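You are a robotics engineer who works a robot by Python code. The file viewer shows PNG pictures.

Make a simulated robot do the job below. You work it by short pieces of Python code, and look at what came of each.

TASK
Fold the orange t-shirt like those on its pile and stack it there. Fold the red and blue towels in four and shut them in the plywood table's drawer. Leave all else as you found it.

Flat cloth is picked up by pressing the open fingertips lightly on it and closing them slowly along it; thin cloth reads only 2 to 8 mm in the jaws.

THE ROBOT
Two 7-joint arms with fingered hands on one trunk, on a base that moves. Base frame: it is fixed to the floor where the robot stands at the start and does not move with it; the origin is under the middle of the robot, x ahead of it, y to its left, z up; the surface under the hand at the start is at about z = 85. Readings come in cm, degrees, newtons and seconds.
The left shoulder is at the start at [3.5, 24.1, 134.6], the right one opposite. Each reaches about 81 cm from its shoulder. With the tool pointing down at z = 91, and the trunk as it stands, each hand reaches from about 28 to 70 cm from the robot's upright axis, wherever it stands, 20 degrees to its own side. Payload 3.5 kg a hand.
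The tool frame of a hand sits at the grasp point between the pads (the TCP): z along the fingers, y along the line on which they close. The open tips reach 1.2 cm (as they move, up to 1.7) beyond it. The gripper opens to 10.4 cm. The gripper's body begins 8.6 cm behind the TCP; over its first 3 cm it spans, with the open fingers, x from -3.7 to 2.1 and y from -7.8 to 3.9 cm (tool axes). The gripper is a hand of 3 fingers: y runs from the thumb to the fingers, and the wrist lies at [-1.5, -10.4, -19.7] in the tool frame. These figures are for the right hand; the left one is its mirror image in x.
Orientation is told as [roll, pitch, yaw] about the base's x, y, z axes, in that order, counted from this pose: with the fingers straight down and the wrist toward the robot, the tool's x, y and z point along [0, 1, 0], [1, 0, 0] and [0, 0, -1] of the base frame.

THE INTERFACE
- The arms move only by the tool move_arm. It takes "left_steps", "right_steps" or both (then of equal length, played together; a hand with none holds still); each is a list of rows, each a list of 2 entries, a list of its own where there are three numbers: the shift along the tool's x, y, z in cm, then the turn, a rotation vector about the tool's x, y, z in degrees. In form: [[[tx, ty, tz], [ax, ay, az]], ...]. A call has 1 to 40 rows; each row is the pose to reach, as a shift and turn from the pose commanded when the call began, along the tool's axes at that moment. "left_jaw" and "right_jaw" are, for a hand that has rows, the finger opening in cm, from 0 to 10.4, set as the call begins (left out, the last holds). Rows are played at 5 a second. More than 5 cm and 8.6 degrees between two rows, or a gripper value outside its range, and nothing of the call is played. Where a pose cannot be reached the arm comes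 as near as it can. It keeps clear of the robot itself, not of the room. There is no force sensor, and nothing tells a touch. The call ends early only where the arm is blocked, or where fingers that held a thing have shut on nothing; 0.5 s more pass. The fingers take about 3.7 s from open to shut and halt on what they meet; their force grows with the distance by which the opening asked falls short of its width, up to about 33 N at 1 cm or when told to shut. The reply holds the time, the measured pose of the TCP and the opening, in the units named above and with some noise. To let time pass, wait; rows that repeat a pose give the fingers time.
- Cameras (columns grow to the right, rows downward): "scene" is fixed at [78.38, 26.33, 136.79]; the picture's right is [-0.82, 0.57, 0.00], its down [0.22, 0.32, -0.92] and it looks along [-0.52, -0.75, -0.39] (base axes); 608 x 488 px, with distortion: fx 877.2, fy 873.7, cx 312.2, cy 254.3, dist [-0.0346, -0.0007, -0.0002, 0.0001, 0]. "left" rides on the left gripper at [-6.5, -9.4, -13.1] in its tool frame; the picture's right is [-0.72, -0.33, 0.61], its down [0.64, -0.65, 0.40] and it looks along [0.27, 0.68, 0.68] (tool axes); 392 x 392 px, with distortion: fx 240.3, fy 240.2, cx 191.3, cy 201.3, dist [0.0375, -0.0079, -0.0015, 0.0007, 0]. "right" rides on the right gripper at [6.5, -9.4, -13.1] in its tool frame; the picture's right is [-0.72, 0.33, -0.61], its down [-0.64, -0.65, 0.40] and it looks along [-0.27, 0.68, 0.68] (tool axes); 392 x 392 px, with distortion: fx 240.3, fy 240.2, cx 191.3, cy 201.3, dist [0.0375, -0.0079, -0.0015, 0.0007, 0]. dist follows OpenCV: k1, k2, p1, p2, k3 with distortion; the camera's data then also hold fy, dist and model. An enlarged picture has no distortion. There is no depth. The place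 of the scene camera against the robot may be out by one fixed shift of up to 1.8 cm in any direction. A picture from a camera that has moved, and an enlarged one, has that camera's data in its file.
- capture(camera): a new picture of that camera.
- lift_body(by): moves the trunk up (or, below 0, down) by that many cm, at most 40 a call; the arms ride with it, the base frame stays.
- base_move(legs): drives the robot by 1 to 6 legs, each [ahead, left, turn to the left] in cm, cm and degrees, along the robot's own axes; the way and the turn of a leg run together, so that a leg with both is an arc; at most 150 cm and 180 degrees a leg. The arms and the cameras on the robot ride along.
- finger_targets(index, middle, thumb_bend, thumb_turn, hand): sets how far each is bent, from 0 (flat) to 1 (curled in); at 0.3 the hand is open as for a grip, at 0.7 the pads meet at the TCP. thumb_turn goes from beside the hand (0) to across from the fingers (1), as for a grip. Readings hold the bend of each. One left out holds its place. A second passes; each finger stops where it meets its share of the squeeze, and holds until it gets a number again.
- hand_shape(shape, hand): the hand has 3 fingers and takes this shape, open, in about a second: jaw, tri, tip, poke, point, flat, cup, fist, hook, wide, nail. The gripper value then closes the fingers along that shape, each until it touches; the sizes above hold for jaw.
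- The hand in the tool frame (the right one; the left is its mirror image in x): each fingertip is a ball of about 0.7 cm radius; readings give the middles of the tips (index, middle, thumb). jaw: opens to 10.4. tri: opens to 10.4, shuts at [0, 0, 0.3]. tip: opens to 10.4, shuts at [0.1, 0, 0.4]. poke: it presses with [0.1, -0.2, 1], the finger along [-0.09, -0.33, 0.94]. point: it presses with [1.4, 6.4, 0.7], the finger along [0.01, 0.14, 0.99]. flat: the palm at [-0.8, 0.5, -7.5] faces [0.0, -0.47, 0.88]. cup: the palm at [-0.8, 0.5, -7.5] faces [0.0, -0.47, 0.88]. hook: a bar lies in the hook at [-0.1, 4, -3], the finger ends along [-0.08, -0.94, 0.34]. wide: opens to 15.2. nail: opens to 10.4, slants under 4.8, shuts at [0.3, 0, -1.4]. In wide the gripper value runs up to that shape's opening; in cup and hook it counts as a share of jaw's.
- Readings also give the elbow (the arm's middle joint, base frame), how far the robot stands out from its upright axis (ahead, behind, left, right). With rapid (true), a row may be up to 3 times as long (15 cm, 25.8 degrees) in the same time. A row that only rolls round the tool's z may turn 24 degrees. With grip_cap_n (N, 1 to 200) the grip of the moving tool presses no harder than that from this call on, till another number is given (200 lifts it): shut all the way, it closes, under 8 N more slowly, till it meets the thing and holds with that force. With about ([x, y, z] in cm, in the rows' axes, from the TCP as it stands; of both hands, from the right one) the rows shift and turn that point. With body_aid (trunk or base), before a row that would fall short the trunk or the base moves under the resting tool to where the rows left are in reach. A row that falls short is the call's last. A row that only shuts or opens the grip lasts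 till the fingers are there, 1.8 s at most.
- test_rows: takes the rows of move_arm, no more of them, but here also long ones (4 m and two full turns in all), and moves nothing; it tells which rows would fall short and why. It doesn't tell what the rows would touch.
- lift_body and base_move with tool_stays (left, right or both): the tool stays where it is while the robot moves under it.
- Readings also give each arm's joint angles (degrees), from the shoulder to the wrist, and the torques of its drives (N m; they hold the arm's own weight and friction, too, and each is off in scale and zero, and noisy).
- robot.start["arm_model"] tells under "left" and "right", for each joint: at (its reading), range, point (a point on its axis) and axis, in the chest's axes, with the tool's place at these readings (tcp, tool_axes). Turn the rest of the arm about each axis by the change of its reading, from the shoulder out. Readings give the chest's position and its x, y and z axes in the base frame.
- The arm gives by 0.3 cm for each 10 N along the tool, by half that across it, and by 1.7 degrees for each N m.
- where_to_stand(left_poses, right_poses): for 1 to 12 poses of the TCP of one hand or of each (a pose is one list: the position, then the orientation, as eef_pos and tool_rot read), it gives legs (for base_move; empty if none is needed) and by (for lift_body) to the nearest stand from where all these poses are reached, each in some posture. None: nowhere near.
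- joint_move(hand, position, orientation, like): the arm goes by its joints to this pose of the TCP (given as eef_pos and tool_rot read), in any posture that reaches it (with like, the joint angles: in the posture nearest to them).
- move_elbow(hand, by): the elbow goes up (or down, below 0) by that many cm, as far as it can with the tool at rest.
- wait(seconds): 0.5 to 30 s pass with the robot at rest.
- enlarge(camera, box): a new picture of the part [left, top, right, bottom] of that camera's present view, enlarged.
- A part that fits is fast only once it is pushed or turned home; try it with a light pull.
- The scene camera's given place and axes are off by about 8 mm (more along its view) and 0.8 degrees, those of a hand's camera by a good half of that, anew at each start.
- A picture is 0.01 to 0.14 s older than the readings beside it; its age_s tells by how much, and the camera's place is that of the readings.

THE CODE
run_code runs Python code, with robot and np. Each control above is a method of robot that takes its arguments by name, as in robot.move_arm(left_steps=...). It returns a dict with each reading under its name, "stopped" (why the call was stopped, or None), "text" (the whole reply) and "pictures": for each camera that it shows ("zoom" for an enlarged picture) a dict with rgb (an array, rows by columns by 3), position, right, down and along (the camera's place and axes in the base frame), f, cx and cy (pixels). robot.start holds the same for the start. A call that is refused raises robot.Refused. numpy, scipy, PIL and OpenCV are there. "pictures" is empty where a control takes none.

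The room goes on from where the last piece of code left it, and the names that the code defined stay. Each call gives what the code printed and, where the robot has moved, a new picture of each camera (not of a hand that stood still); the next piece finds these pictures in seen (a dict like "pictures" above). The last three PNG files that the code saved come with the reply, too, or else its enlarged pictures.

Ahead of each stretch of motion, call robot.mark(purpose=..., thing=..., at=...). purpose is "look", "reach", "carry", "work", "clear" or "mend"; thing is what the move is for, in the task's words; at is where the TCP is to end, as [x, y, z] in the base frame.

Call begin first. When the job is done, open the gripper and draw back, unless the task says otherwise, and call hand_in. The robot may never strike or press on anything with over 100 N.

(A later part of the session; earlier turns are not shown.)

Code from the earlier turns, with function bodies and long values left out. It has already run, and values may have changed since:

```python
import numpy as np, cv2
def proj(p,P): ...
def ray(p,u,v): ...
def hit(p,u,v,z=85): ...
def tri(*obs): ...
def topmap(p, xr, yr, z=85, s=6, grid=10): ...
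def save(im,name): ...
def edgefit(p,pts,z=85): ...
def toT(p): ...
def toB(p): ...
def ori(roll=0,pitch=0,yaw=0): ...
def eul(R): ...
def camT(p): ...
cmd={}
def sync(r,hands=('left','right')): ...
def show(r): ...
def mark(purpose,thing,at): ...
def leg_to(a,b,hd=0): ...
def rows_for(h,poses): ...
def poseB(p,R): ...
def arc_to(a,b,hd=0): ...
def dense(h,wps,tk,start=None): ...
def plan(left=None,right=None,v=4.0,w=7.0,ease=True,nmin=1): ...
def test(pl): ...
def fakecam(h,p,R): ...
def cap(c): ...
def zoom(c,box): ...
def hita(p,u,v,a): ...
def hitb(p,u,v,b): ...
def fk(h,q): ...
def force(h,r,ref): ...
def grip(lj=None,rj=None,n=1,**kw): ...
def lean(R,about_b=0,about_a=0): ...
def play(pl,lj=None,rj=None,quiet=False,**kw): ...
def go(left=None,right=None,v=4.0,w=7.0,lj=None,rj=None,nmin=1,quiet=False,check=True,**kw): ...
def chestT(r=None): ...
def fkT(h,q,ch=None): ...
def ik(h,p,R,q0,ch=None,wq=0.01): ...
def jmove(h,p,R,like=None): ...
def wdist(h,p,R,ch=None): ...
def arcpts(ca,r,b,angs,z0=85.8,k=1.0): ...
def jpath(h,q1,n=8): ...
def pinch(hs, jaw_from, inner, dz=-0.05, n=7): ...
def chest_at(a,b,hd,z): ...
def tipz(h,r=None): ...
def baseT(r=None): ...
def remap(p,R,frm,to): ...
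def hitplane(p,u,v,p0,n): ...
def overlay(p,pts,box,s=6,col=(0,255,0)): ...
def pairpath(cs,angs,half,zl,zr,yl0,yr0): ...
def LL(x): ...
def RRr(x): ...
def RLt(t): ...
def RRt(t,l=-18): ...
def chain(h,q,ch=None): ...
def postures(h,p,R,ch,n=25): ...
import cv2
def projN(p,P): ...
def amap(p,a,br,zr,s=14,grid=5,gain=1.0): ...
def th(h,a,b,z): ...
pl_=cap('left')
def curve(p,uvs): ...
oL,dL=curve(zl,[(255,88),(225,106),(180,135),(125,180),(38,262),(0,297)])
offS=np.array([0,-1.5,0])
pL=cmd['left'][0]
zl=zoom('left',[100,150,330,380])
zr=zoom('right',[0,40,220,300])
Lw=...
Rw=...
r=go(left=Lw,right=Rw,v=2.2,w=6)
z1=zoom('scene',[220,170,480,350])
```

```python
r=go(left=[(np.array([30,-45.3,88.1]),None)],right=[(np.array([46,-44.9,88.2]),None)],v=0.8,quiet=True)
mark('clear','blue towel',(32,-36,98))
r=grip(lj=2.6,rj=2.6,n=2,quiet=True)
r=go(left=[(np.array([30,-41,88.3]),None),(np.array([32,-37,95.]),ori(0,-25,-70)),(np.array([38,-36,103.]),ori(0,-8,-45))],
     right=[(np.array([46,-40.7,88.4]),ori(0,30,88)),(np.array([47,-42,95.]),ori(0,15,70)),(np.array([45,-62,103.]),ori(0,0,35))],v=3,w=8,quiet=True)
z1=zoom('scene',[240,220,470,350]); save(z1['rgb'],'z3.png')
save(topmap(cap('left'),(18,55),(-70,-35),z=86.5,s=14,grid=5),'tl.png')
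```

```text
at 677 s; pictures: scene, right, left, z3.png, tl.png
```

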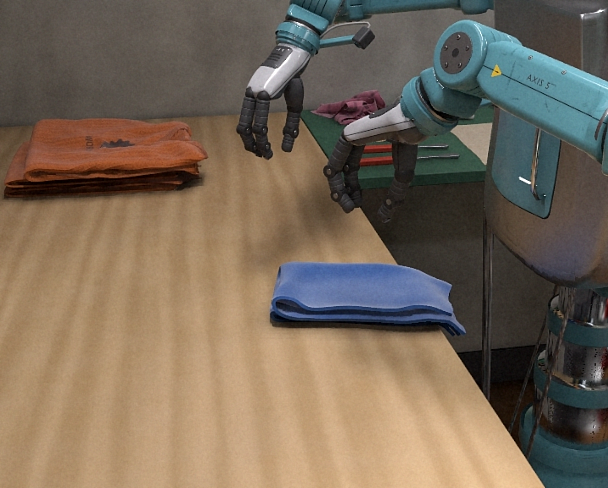

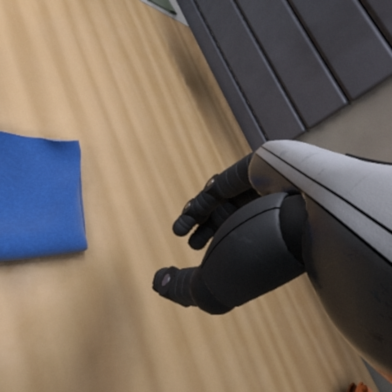

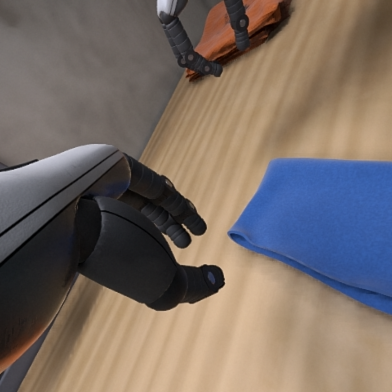

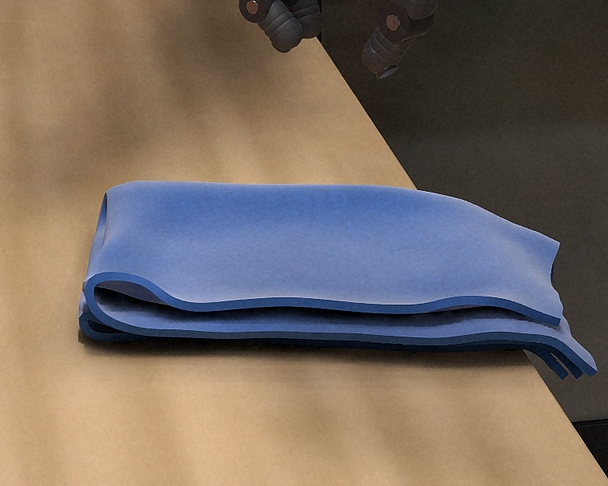

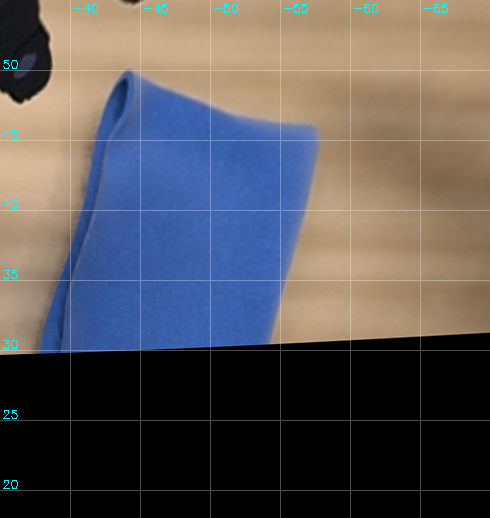

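```python
mark('reach','red towel',(64,-8,112))
r=robot.base_move(legs=[arc_to(5,-20,0)]); sync(r); show(r)
pl=plan([(np.array([56,-6,108.]),ori(0,-28,-12)),(np.array([63,-6,112.]),ori(0,-58,0))],[(np.array([58,-32,108.]),ori(0,-28,10)),(np.array([63,-34,112.]),ori(0,-58,0))],v=3,w=7.5)
t=test(pl); print(t.split('\n')[0])
if t.startswith('every'):
    r=play(pl,7,7)
    PT={c:cap(c) for c in ('left','right','scene')}
    save(amap(PT['left'],76,(-42,3),(110,150),s=13,grid=5,gain=1.3),'a1.png')
    save(amap(PT['right'],76,(-42,3),(110,150),s=13,grid=5,gain=1.3),'a2.png')
```

```text
left T [ 43.16  -4.04 103.02] rot [ -0.1  -8.  -44.8] gap 2.64 elbow [ 22.  31. 117.] q [62.0, 68.2, -59.1, 141.2, 61.8, -57.9, 28.6]
right T [ 50.24 -30.   103.01] rot [ 0.   0.  35.3] gap 2.51 elbow [ 33. -64. 119.] q [84.0, 45.1, -78.1, 123.0, 59.6, -69.8, 44.4]
t 679.3 base T [  4.8 -20.3] 0.1 chest [  8.5 -20.1 123.8] bow 5.9 travel [-33.2, 42.2] out [51.0, 24.0, 58.0, 50.0] stopped None
every row is in reach
left T [ 62.99  -6.02 111.98] rot [  0.4 -58.   -0.2] gap 7.07 elbow [ 30.  21. 107.] q [53.0, 38.0, -61.7, 122.5, -28.9, -71.4, 74.9]
right T [ 63.04 -34.01 112.03] rot [  0.2 -57.9  -0.3] gap 7.07 elbow [ 32. -62. 113.] q [69.1, 41.9, -80.2, 122.4, -25.6, -78.2, 87.7]
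t 681.8 base T [  4.8 -20.3] 0.1 chest [  8.5 -20.1 123.8] bow 5.9 travel [-33.2, 42.2] out [62.0, 24.0, 48.0, 49.0] stopped None
at 682 s; pictures: scene, right, left, a1.png, a2.png
```

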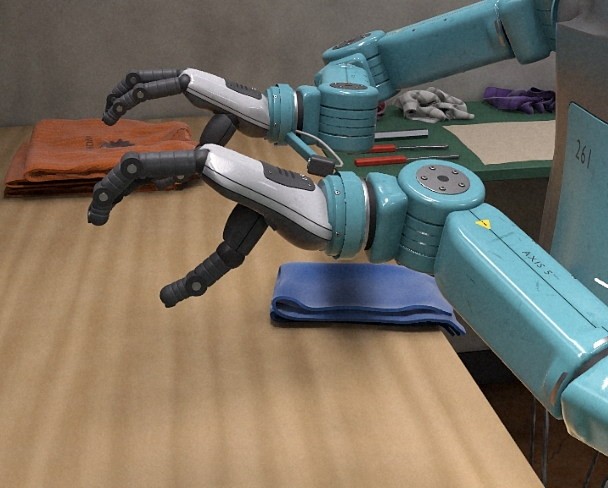

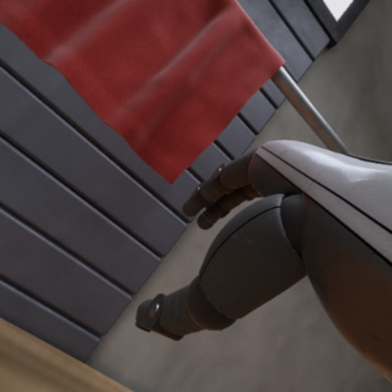

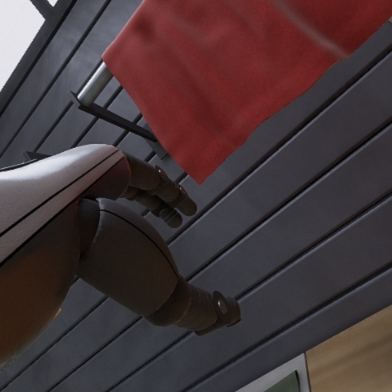

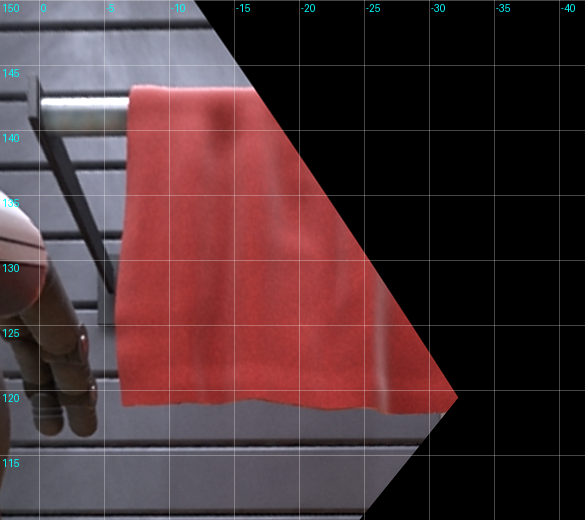

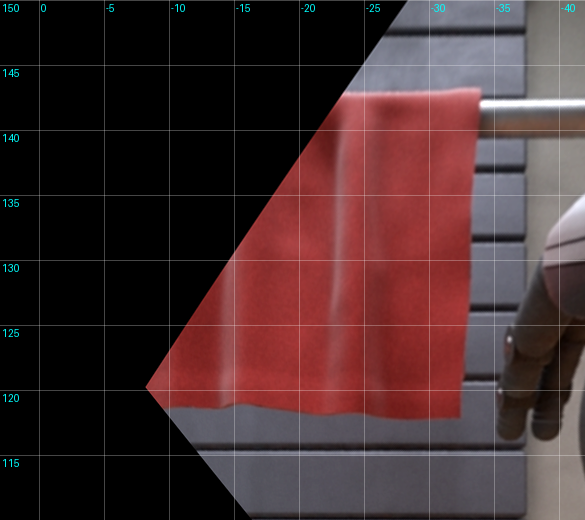

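```python
print(cmd)
print(baseT())
PT={c:cap(c) for c in ['scene','left','right']}
for c in PT: save(PT[c]['rgb'],c+'.png')
```

```text
{'left': (array([ 63.,  -6., 112.]), array([[-1.66533454e-16,  5.29919264e-01,  8.48048096e-01],
       [ 1.00000000e+00,  1.66533454e-16,  5.55111512e-17],
       [-5.55111512e-17,  8.48048096e-01, -5.29919264e-01]])), 'right': (array([ 63., -34., 112.]), array([[-2.08166817e-16,  5.29919264e-01,  8.48048096e-01],
       [ 1.00000000e+00,  1.24900090e-16,  1.11022302e-16],
       [ 0.00000000e+00,  8.48048096e-01, -5.29919264e-01]]))}
(np.float64(4.791314990457202), np.float64(-20.307481396328303), 0.10000000000000142)
at 682 s; pictures: scene.png, left.png, right.png
```

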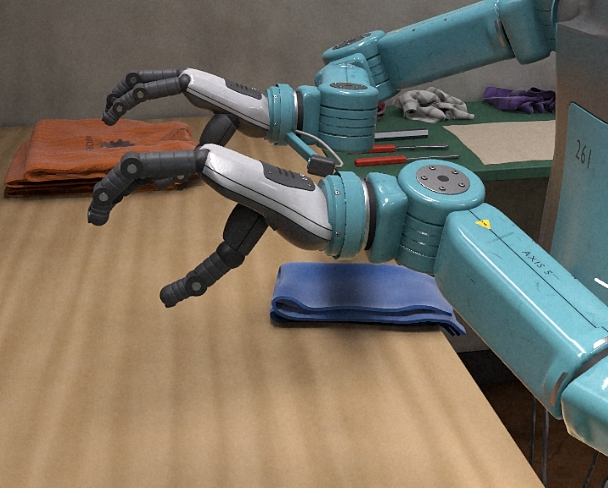

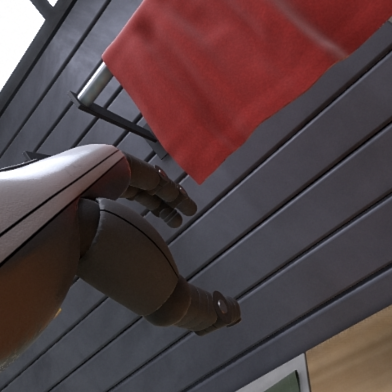

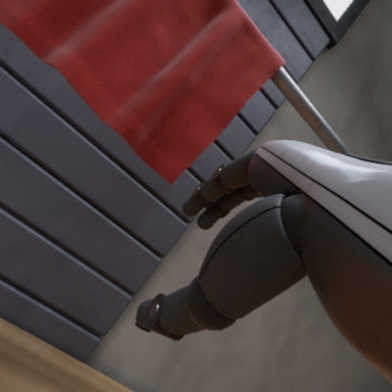

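```python
for a in [74,76,78]:
    print(a, hita(PT['left'],201,183,a).round(1), hita(PT['right'],170,183,a).round(1))
ims=[]
for a in [74.5,76,77.5]:
    A=amap(PT['left'],a,(-38,0),(113,135),s=12,gain=1.4); B=amap(PT['right'],a,(-38,0),(113,135),s=12,gain=1.4)
    ims.append(np.hstack([A,B]))
save(np.vstack(ims),'am.png')
```

```text
74 [ 74.   -7.1 118.3] [ 74.  -31.8 117.4]
76 [ 76.   -6.7 118.8] [ 76.  -32.2 117.9]
78 [ 78.   -6.3 119.3] [ 78.  -32.5 118.4]
at 682 s; pictures: am.png
```

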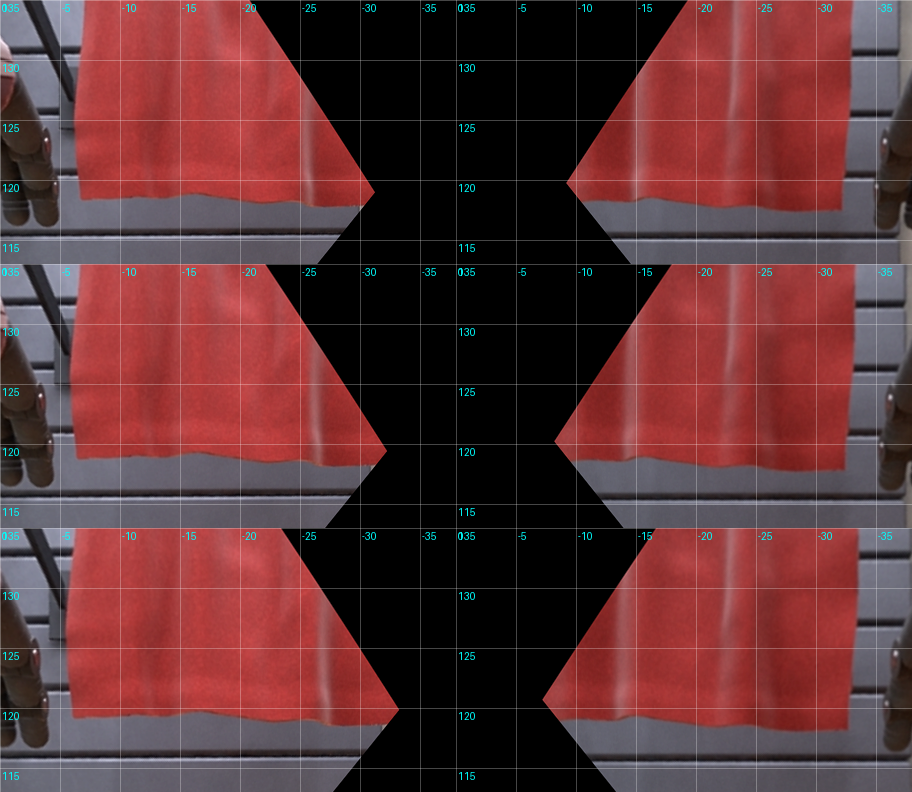

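```python
mark('reach','red towel',[76.8,-19.5,121])
r=go(left=[([68,-8.7,117.0],ori(0,-92,0))],right=[([68,-30.2,116.3],ori(0,-92,0))],v=3,w=7)
PU={c:cap(c) for c in ['left','right']}
save(np.hstack([cv2.resize(PU[c]['rgb'],None,fx=2,fy=2,interpolation=cv2.INTER_CUBIC) for c in PU]),'h.png')
```

```text
left T [ 68.01  -8.73 117.  ] rot [-176.7  -88.2  176.7] gap 7.07 elbow [ 32.  15. 105.] q [52.9, 26.6, -64.9, 94.7, -79.2, -62.3, 107.7]
right T [ 68.04 -30.19 116.29] rot [ 177.2  -88.  -177. ] gap 7.07 elbow [ 35. -56. 110.] q [66.9, 27.8, -85.6, 92.7, -69.5, -76.7, 112.1]
t 683.7 base T [  4.8 -20.3] 0.1 chest [  8.5 -20.1 123.9] bow 5.9 travel [-33.2, 42.2] out [65.0, 24.0, 42.0, 42.0] stopped None
at 684 s; pictures: scene, right, left, h.png
```

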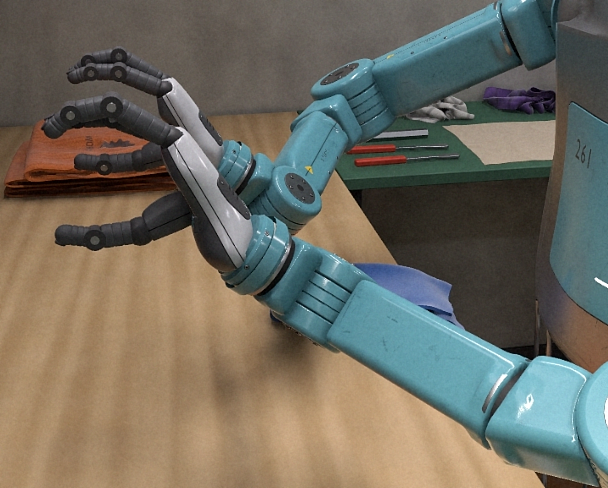

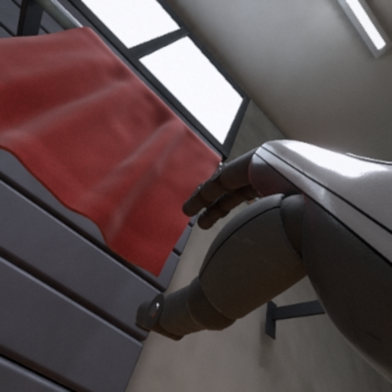

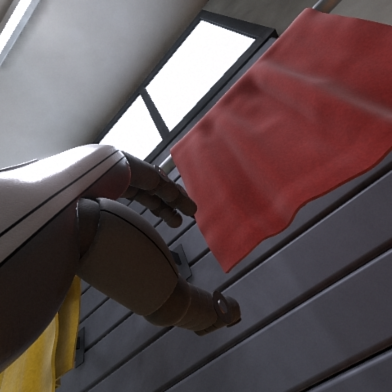

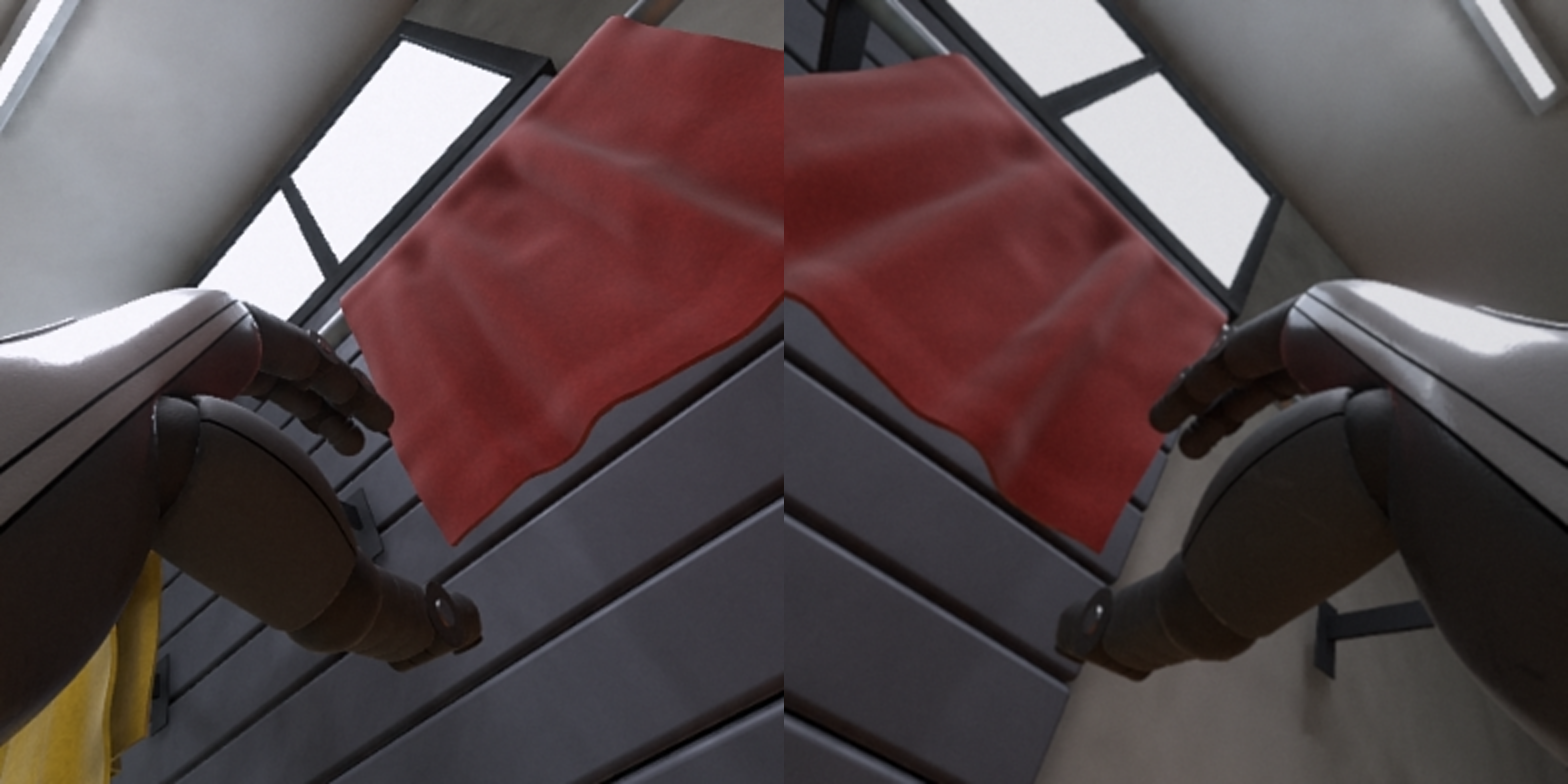

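```python
print(tri((PT['left'],201,183),(PU['left'],227,272.5)))
print(tri((PT['right'],170,183),(PU['right'],(1102-784)/2,276)))
ims=[]
for a in [74.5,76]:
    A=amap(PU['left'],a,(-38,0),(113,135),s=12,gain=1.4); B=amap(PU['right'],a,(-38,0),(113,135),s=12,gain=1.4)
    ims.append(np.hstack([A,B]))
save(np.vstack(ims),'am.png')
# top corners
print(tri((PT['left'],102,59),(PU['left'],171,151)))
print(tri((PT['right'],284,63),(PU['right'],(1227-784)/2,160)))
```

```text
(array([ 77.0905794 ,  -6.45913861, 119.06814836]), [0.04, 0.04])
(array([ 75.86621688, -32.26677124, 117.78451632]), [0.15, 0.15])
(array([ 77.10809971,  -6.78499275, 144.12584758]), [0.08, 0.08])
(array([ 77.16619253, -34.37885519, 144.08489653]), [0.17, 0.17])
at 684 s; pictures: am.png
```

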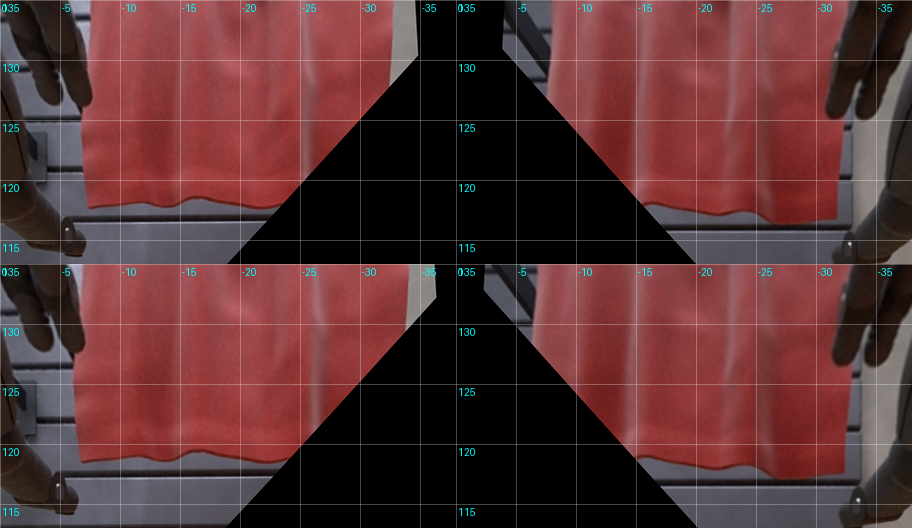

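```python
mark('reach','red towel',[77.2,-19.5,120.8])
r=go(left=[([72.6,-8.7,118.6],ori(0,-110,0)),([77.6,-8.7,120.7],ori(0,-112,0))],
     right=[([72,-30.1,117.6],ori(0,-110,0)),([76.8,-30.1,119.6],ori(0,-112,0))],v=2.2,w=6)
print(tipz('left'),tipz('right'))
PV={c:cap(c) for c in ['left','right']}
save(np.hstack([cv2.resize(PV[c]['rgb'],None,fx=2,fy=2,interpolation=cv2.INTER_CUBIC) for c in PV]),'h.png')
```

```text
left T [ 77.62  -8.68 120.73] rot [180.  -67.9 180. ] gap 7.07 elbow [ 38.   2. 112.] q [70.5, 2.1, -71.0, 29.2, -104.3, -75.9, 153.7]
right T [ 76.79 -30.12 119.66] rot [-179.9  -68.   180. ] gap 7.07 elbow [ 38. -43. 112.] q [73.0, 2.6, -87.1, 31.5, -88.6, -81.3, 150.8]
t 685.6 base T [  4.8 -20.3] 0.1 chest [  8.5 -20.1 123.9] bow 5.9 travel [-33.2, 42.2] out [76.0, 24.0, 30.0, 30.0] stopped None
[[76.4, -9.22, 124.78], [76.4, -7.57, 124.79], [79.53, -8.74, 116.89]] [[75.61, -29.51, 123.65], [75.61, -31.2, 123.68], [78.72, -30.16, 115.76]]
at 686 s; pictures: scene, right, left, h.png
```

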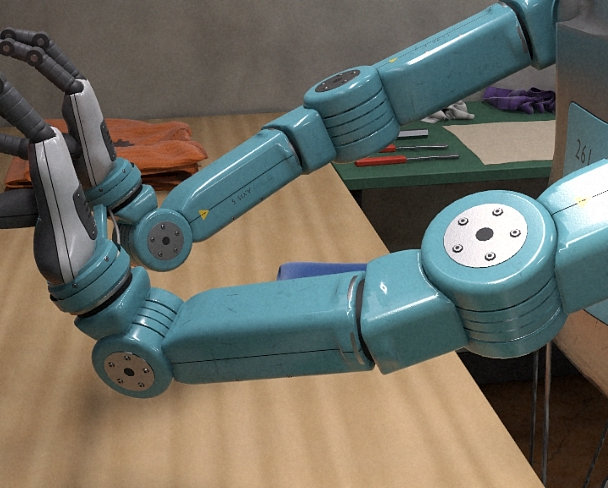

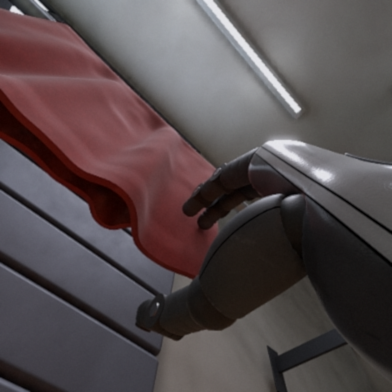

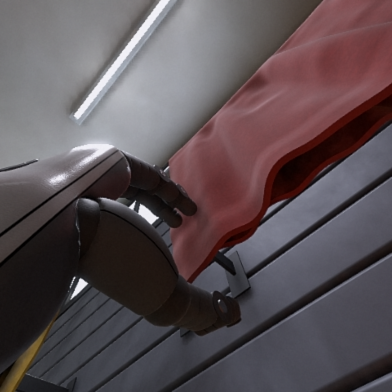

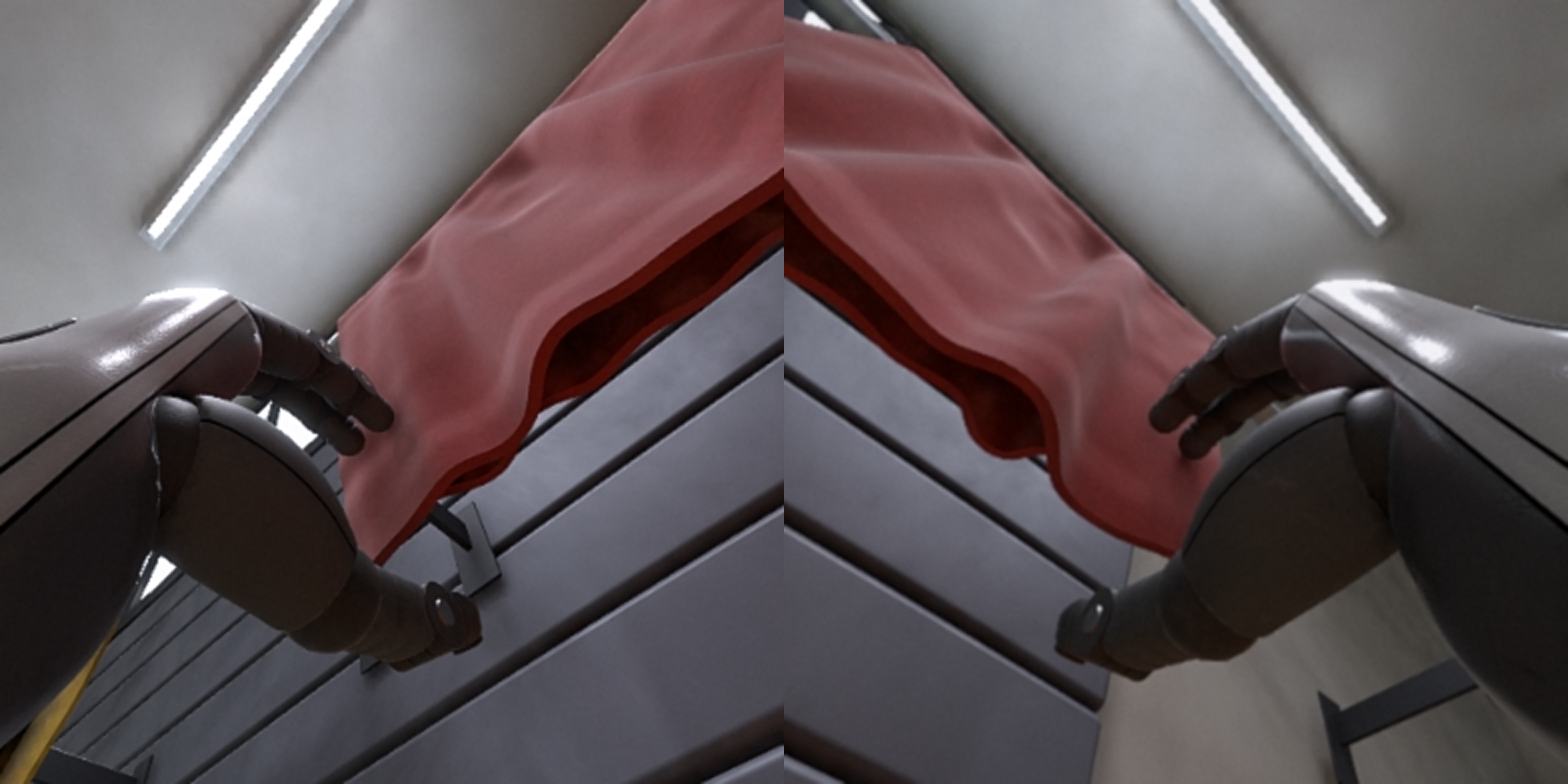

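```python
for h,p in (('left',[77.6,-8.7,121.4]),('right',[76.8,-30.1,120.3])):
    for pt in (-112,-117,-121):
        print(h,pt,wdist(h,np.array(p),ori(0,pt,0)))
pl=plan(left=[([77.4,-8.7,121.4],ori(0,-120,0))],right=[([76.8,-30.1,120.3],ori(0,-121,0))],v=2,w=5)
print(test(pl))
# depth of the front edge near the grips from the PU / PV views
def edge_curve(p,pts,zs): return [hit(p,u,v,z).round(1).tolist() for (u,v),z in zip(pts,zs)]
print(edge_curve(PV['left'],[(190,280),(205,262),(220,243),(240,233),(262,215),(272,180)],[119]*6))
print(edge_curve(PV['right'],[(195,277),(170,270),(150,260),(135,240),(133,205)],[117.8]*5))
```

```text
left -112 57.3
left -117 59.1
left -121 60.6
right -112 57.2
right -117 59.0
right -121 60.5
left hand would fall short: row 2, 3 (row 2: the arm is stretched; short by 0.3 cm and 4.0 degrees; the last pose is in reach with the trunk moved by -15.0 cm; with body_aid the robot looks for a place from which the rows are in reach)
right hand would fall short: row 2, 3 (row 2: the arm is stretched; short by 0.3 cm and 4.0 degrees; the last pose is in reach with the trunk moved by -15.0 cm; with body_aid the robot looks for a place from which the rows are in reach)
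left fingertips at the last pose, as now bent (base frame): [[65.2, -39.7, 125.2], [65.9, -38.1, 125.2], [69.2, -40.8, 117.8]]
right fingertips at the last pose, as now bent (base frame): [[56.2, -57.8, 124.1], [55.5, -59.4, 124.1], [59.9, -60.1, 116.8]]
[[78.1, -7.5, 119.0], [77.7, -9.2, 119.0], [77.3, -10.9, 119.0], [77.6, -12.2, 119.0], [77.6, -13.9, 119.0], [76.2, -15.6, 119.0]]
[[76.8, -31.1, 117.8], [77.6, -29.6, 117.8], [77.9, -28.2, 117.8], [77.3, -26.6, 117.8], [75.5, -25.0, 117.8]]
at 686 s; pictures: scene
```

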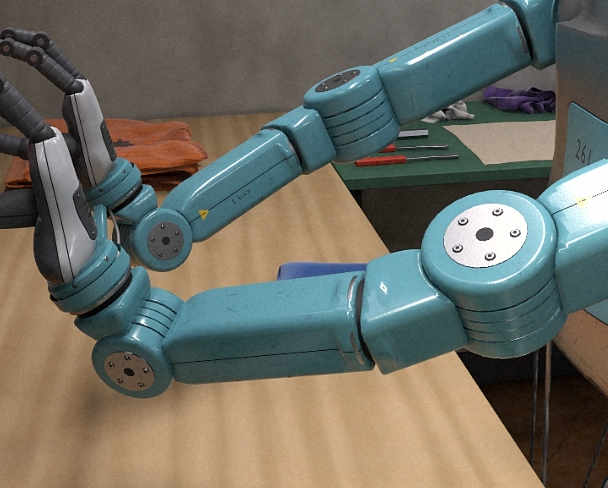

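```python
mark('reach','red towel',[77.4,-19.5,120.8])
r=robot.base_move(legs=[[2.8,0,0]],tool_stays='both'); print(r['text'].split('clock:')[0]); sync(r); show(r)
tg=dict(left=[([77.6,-8.7,121.3],ori(0,-119,0))],right=[([77.2,-30.1,120.2],ori(0,-120,0))])
print([wdist(h,np.array(tg[h][0][0]),tg[h][0][1]) for h in tg])
r=go(**tg,v=2,w=5)
print(tipz('left'),tipz('right'))
PV={c:cap(c) for c in ['left','right']}
save(np.hstack([cv2.resize(PV[c]['rgb'],None,fx=2,fy=2,interpolation=cv2.INTER_CUBIC) for c in PV]),'h.png')
```

```text
left T [ 77.49  -8.65 120.72] rot [-179.9  -68.   180. ] gap 7.07 elbow [ 40.   7. 109.] q [65.7, 10.9, -69.7, 50.1, -102.8, -73.9, 142.4]
right T [ 76.71 -30.13 119.62] rot [-179.8  -68.   179.9] gap 7.07 elbow [ 41. -47. 111.] q [71.1, 11.1, -86.5, 50.6, -88.2, -82.4, 140.2]
t 687.5 base T [  7.7 -20.2] 0.0 chest [ 11.2 -20.1 123.9] bow 5.9 travel [-33.3, 42.1] out [73.0, 24.0, 35.0, 34.0] stopped None
[57.4, 58.1]
left T [ 77.66  -8.72 121.27] rot [-179.8  -60.9  179.8] gap 7.07 elbow [ 41.   3. 111.] q [69.2, 2.6, -71.5, 30.5, -107.3, -83.2, 153.7]
right T [ 77.21 -30.09 120.17] rot [-179.8  -60.   179.7] gap 7.07 elbow [ 41. -40. 112.] q [72.2, -2.2, -87.5, 21.3, -92.6, -89.8, 156.3]
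t 689.5 base T [  7.7 -20.1] 0.0 chest [ 11.3 -20.1 123.9] bow 5.9 travel [-33.3, 42.1] out [74.0, 24.0, 30.0, 30.0] stopped None
[[75.95, -9.25, 125.14], [75.95, -7.6, 125.15], [80.03, -8.78, 117.69]] [[75.49, -29.47, 123.95], [75.48, -31.16, 123.99], [79.67, -30.14, 116.58]]
at 689 s; pictures: scene, right, left, h.png
```

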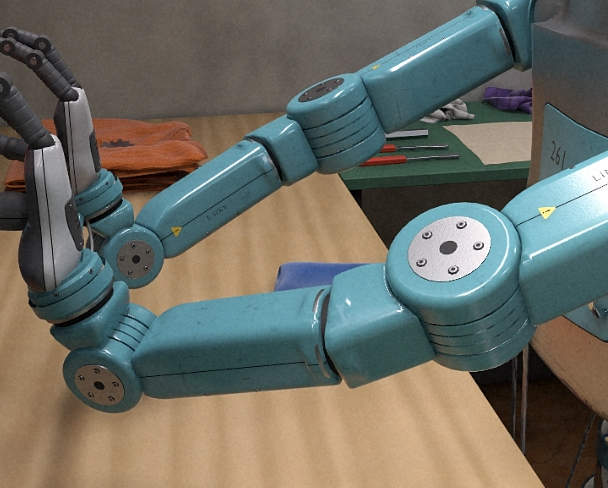

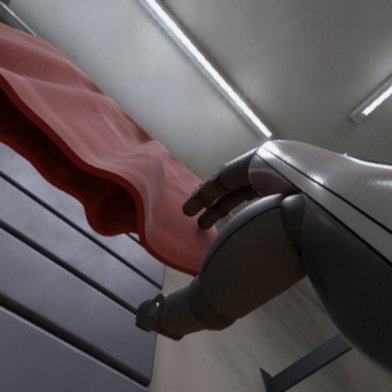

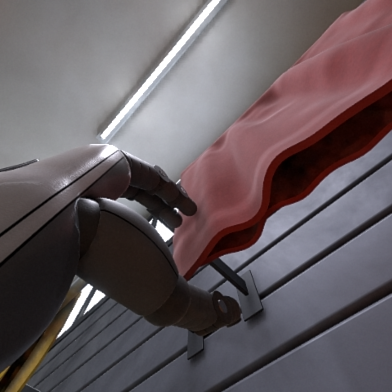

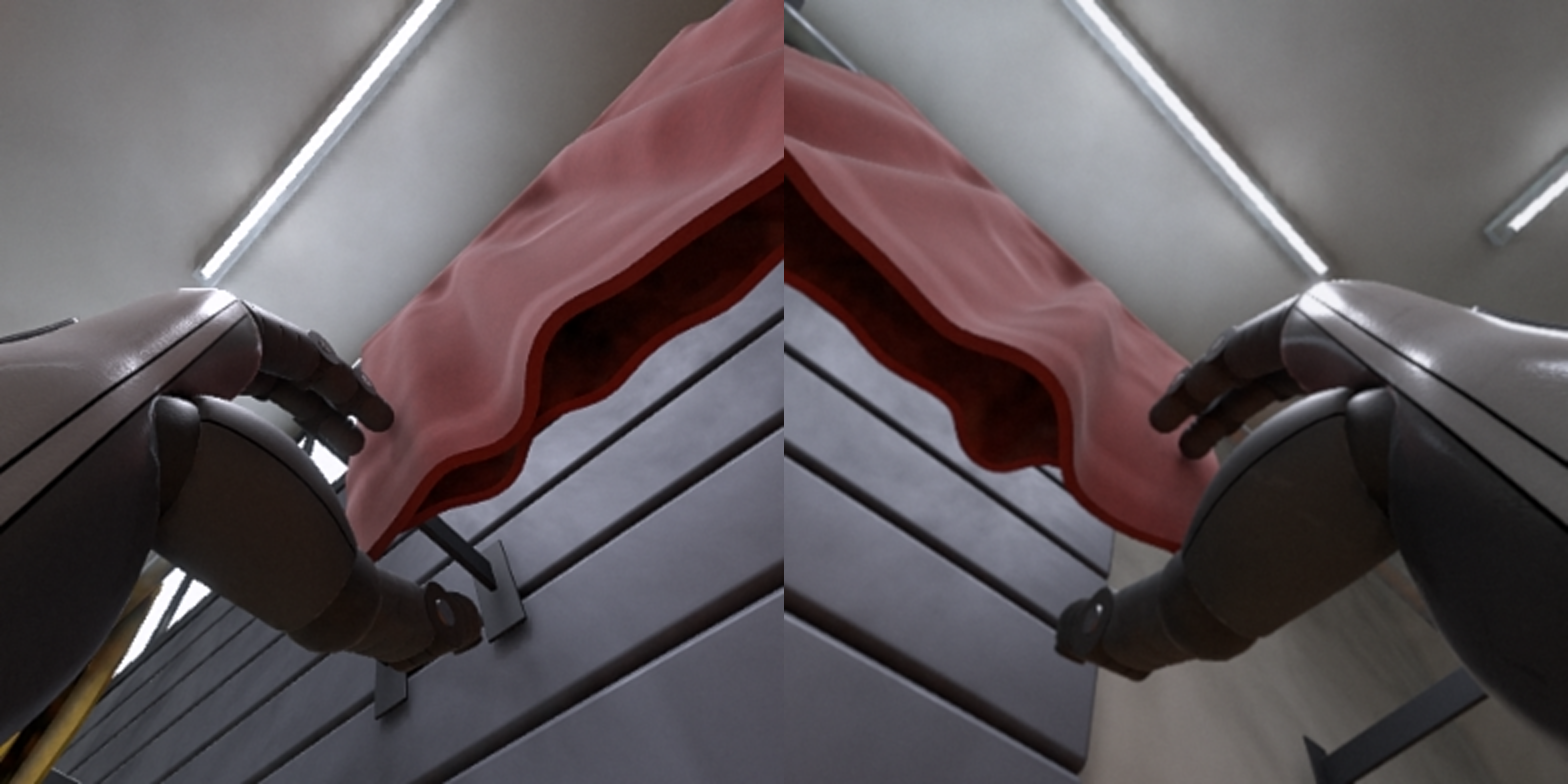

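```python
for a in (78.5,79.5,80.5): print(a,hita(PV['left'],240,249,a).round(1),hita(PV['right'],110,234,a).round(1))
mark('work','red towel',[77.4,-19.5,120.8])
r=grip(0,0)
print(r['left_fingertips'],r['right_fingertips'])
PV={c:cap(c) for c in ['left','right']}
save(np.hstack([cv2.resize(PV[c]['rgb'],None,fx=2,fy=2,interpolation=cv2.INTER_CUBIC) for c in PV]),'h.png')
```

```text
78.5 [ 78.5 -11.6 119.2] [ 78.5 -25.1 118. ]
79.5 [ 79.5 -11.2 120.8] [ 79.5 -25.3 119.6]
80.5 [ 80.5 -10.7 122.4] [ 80.5 -25.5 121.2]
left T [ 77.66  -8.7  121.26] rot [-179.8  -60.9  179.8] gap 0.0 elbow [ 41.   3. 111.] q [69.2, 2.6, -71.5, 30.5, -107.3, -83.2, 153.7]
right T [ 77.22 -30.11 120.16] rot [-179.8  -60.   179.7] gap 0.0 elbow [ 41. -40. 112.] q [72.2, -2.2, -87.5, 21.3, -92.6, -89.8, 156.2]
t 692.9 base T [  7.7 -20.1] 0.0 chest [ 11.3 -20.1 123.9] bow 5.9 travel [-33.3, 42.1] out [72.0, 24.0, 30.0, 30.0] stopped None
[[-0.79, 0.06, 0.4], [1.25, 0.26, 0.28], [0.2, -0.8, 0.4]] [[0.64, 0.3, 0.45], [-1.17, 0.33, 0.47], [-0.29, -0.78, 0.44]]
at 694 s; pictures: scene, right, left, h.png
```

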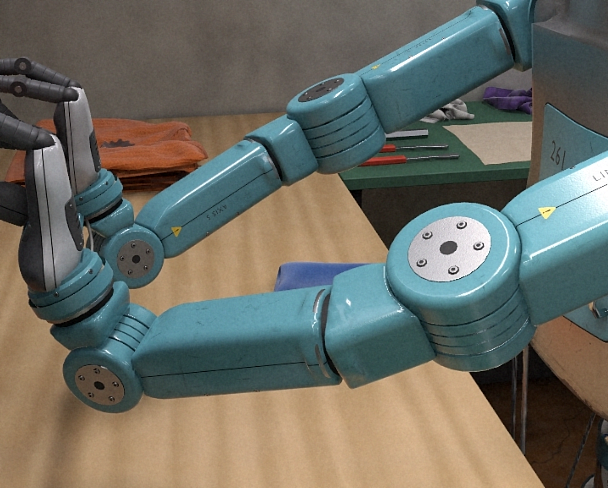

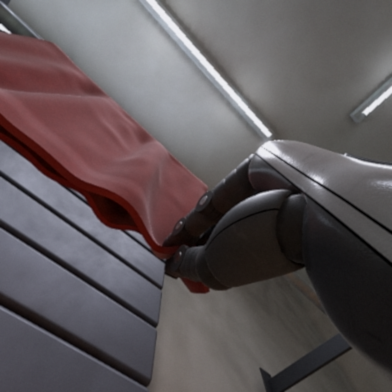

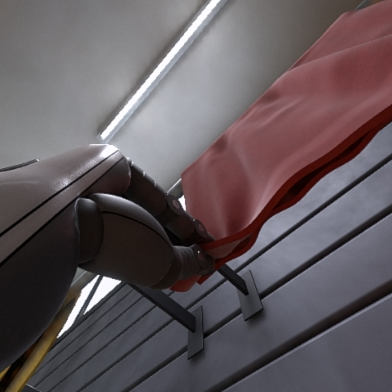

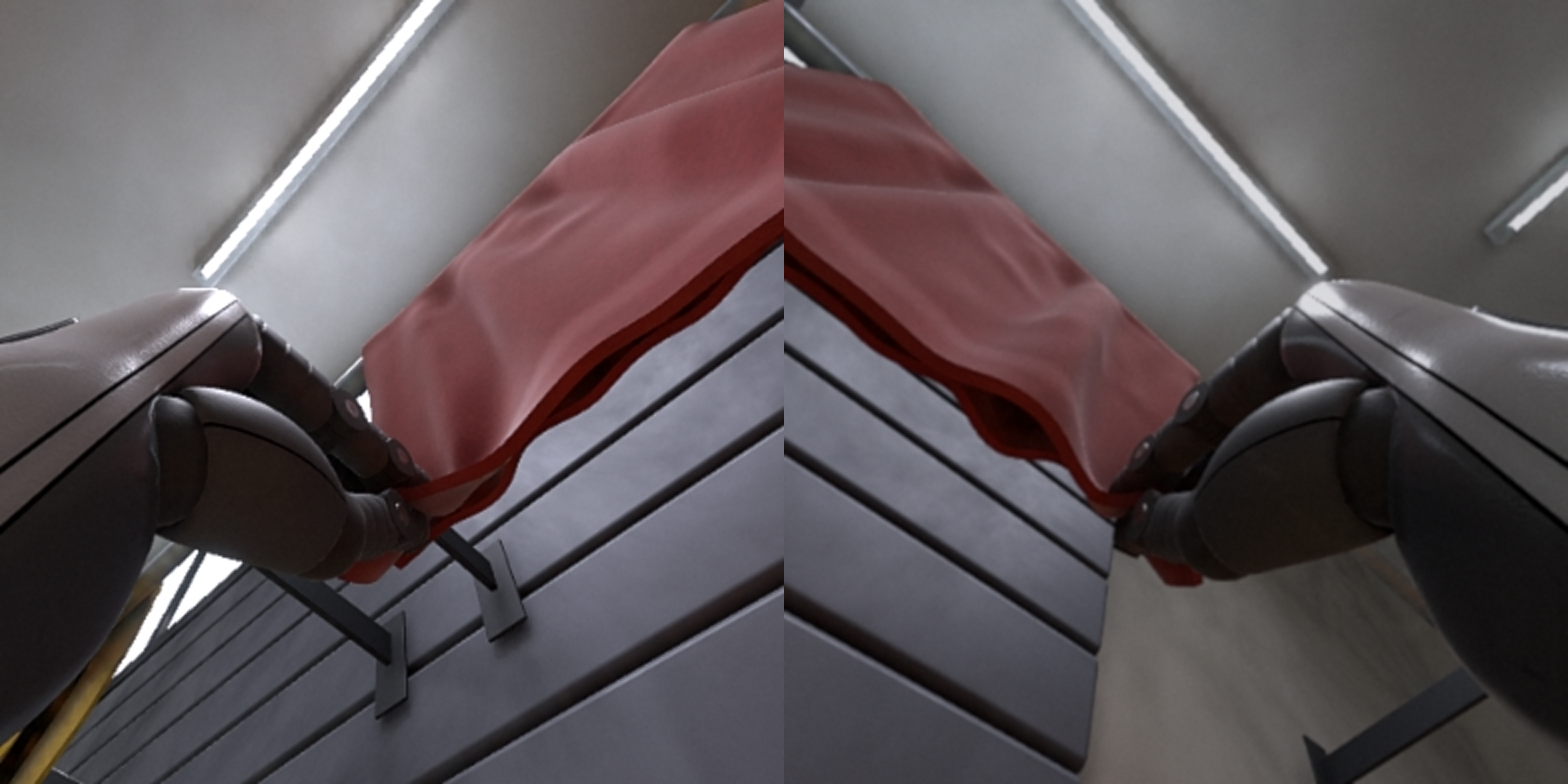

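```python
mark('carry','red towel',[69,-19.5,121.3])
r=go(left=[([69,-8.3,121.8],ori(0,-112,0))],right=[([69,-30.5,121.3],ori(0,-112,0))],v=2.2,w=5)
print(r['left_fingertips'],r['right_fingertips'])
PV={c:cap(c) for c in ['left','right']}
save(np.hstack([cv2.resize(PV[c]['rgb'],None,fx=2,fy=2,interpolation=cv2.INTER_CUBIC) for c in PV]),'h.png')
```

```text
left T [ 69.16  -8.33 121.78] rot [-180.   -67.9 -179.8] gap 0.0 elbow [ 36.  14. 106.] q [56.9, 24.2, -67.8, 84.0, -99.8, -72.3, 123.1]
right T [ 69.06 -30.49 121.29] rot [-179.7  -68.   179.7] gap 0.0 elbow [ 39. -54. 110.] q [67.8, 24.6, -85.5, 82.8, -88.1, -84.0, 121.5]
t 695.8 base T [  7.7 -20.1] 0.0 chest [ 11.3 -20.1 123.9] bow 5.9 travel [-33.3, 42.1] out [64.0, 24.0, 41.0, 41.0] stopped None
[[-0.66, 0.17, 0.43], [1.12, 0.21, 0.47], [0.2, -0.8, 0.4]] [[0.62, 0.23, 0.43], [-1.17, 0.33, 0.47], [-0.29, -0.78, 0.44]]
at 696 s; pictures: scene, right, left, h.png
```

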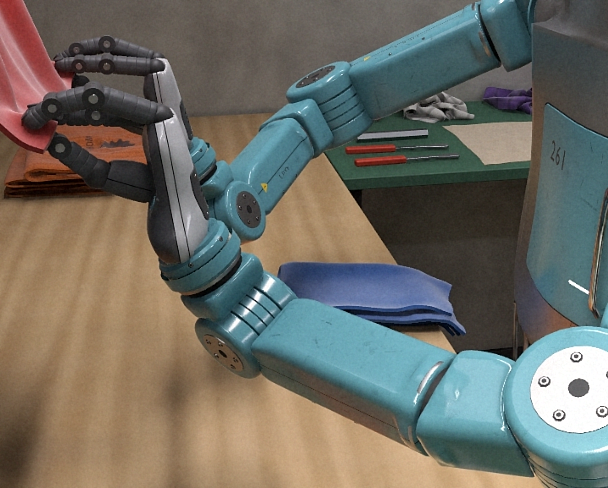

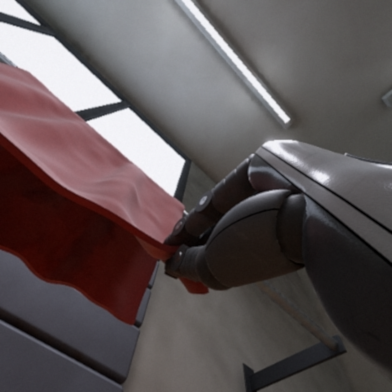

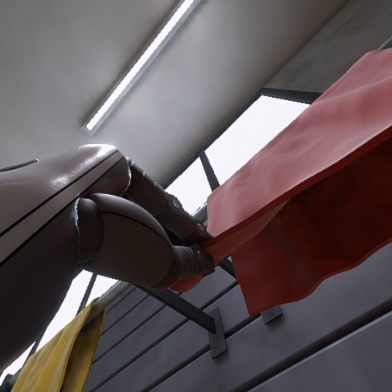

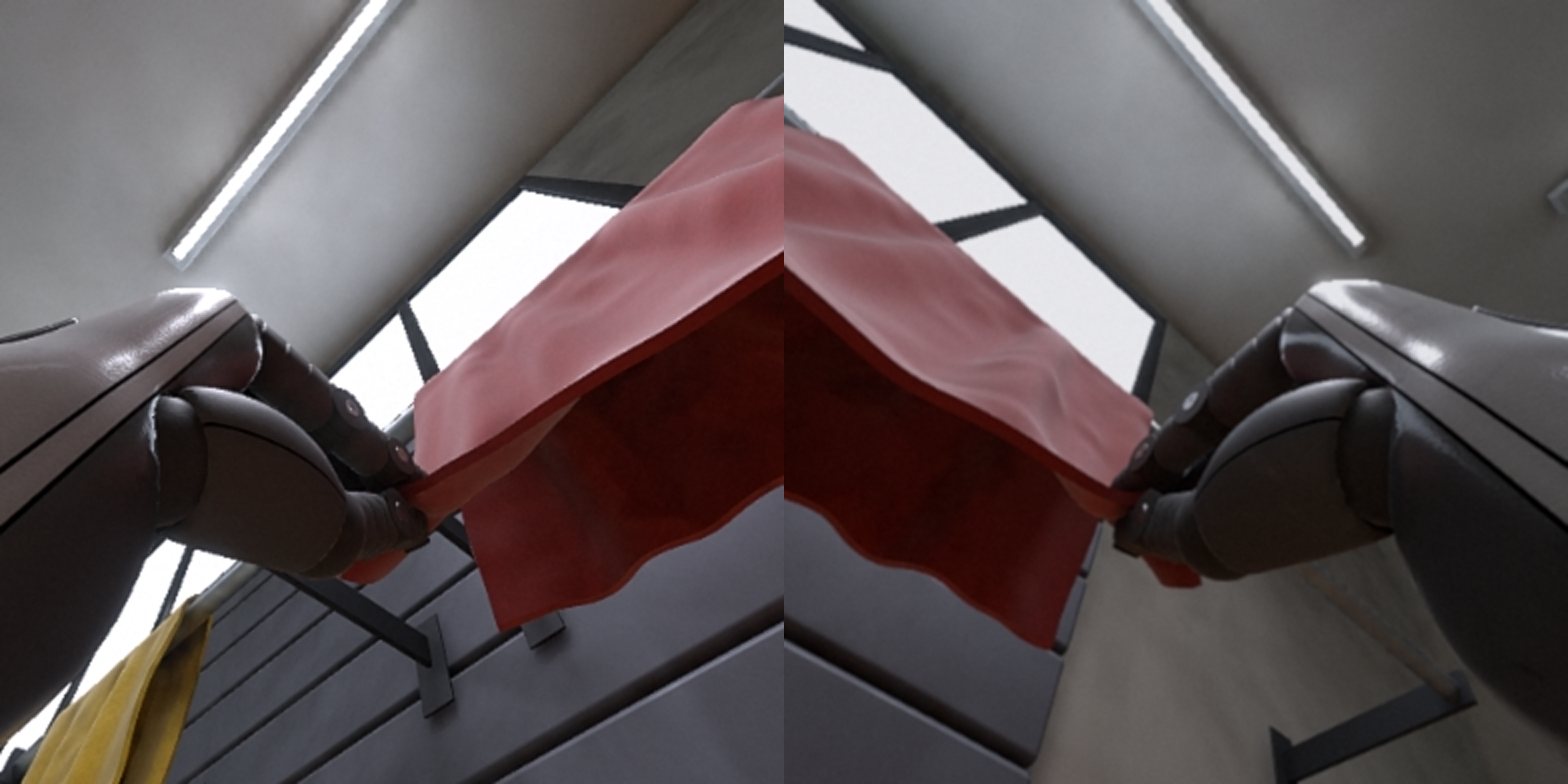

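```python
mark('carry','red towel',[46,-19.4,140])
r=robot.base_move(legs=[[-14,0,0]]); print(r['text'].split('clock:')[0]); sync(r); show(r)
r=go(left=[([51.5,-8.1,131],ori(0,-85,0)),([45,-7.7,140],ori(0,-55,0))],right=[([51.5,-30.5,131],ori(0,-85,0)),([45,-30.5,140],ori(0,-55,0))],v=3,w=7)
print(r['left_fingertips'],r['right_fingertips'])
```

```text
left T [ 55.07  -8.19 121.83] rot [ 179.9  -67.8 -179.7] gap 0.0 elbow [ 22.  14. 106.] q [56.9, 24.3, -67.8, 84.0, -99.8, -72.2, 123.2]
right T [ 54.99 -30.42 121.33] rot [-179.7  -68.   179.8] gap 0.0 elbow [ 25. -54. 110.] q [67.8, 24.7, -85.5, 82.8, -88.1, -84.0, 121.5]
t 697.5 base T [ -6.5 -20.4] 0.4 chest [ -2.8 -20.2 123.9] bow 5.9 travel [-33.3, 42.1] out [63.0, 24.0, 42.0, 41.0] stopped None
left T [ 45.02  -7.73 140.  ] rot [ -0.2 -55.2   0. ] gap 0.0 elbow [ 28.  12. 122.] q [88.7, 19.6, -37.5, 124.9, 10.0, -104.8, 43.5]
right T [ 45.1  -30.45 139.97] rot [  0.5 -55.3  -0.2] gap 0.0 elbow [ 27. -55. 127.] q [98.8, 25.1, -50.6, 123.4, 16.5, -103.4, 57.4]
t 701.3 base T [ -6.6 -20.4] 0.4 chest [ -2.8 -20.2 124. ] bow 5.9 travel [-33.3, 42.1] out [53.0, 24.0, 40.0, 42.0] stopped None
[[-0.78, 0.09, 0.39], [1.12, 0.21, 0.47], [0.23, -0.8, 0.37]] [[0.57, 0.14, 0.43], [-1.17, 0.33, 0.47], [-0.26, -0.78, 0.28]]
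at 702 s; pictures: scene, right, left
```

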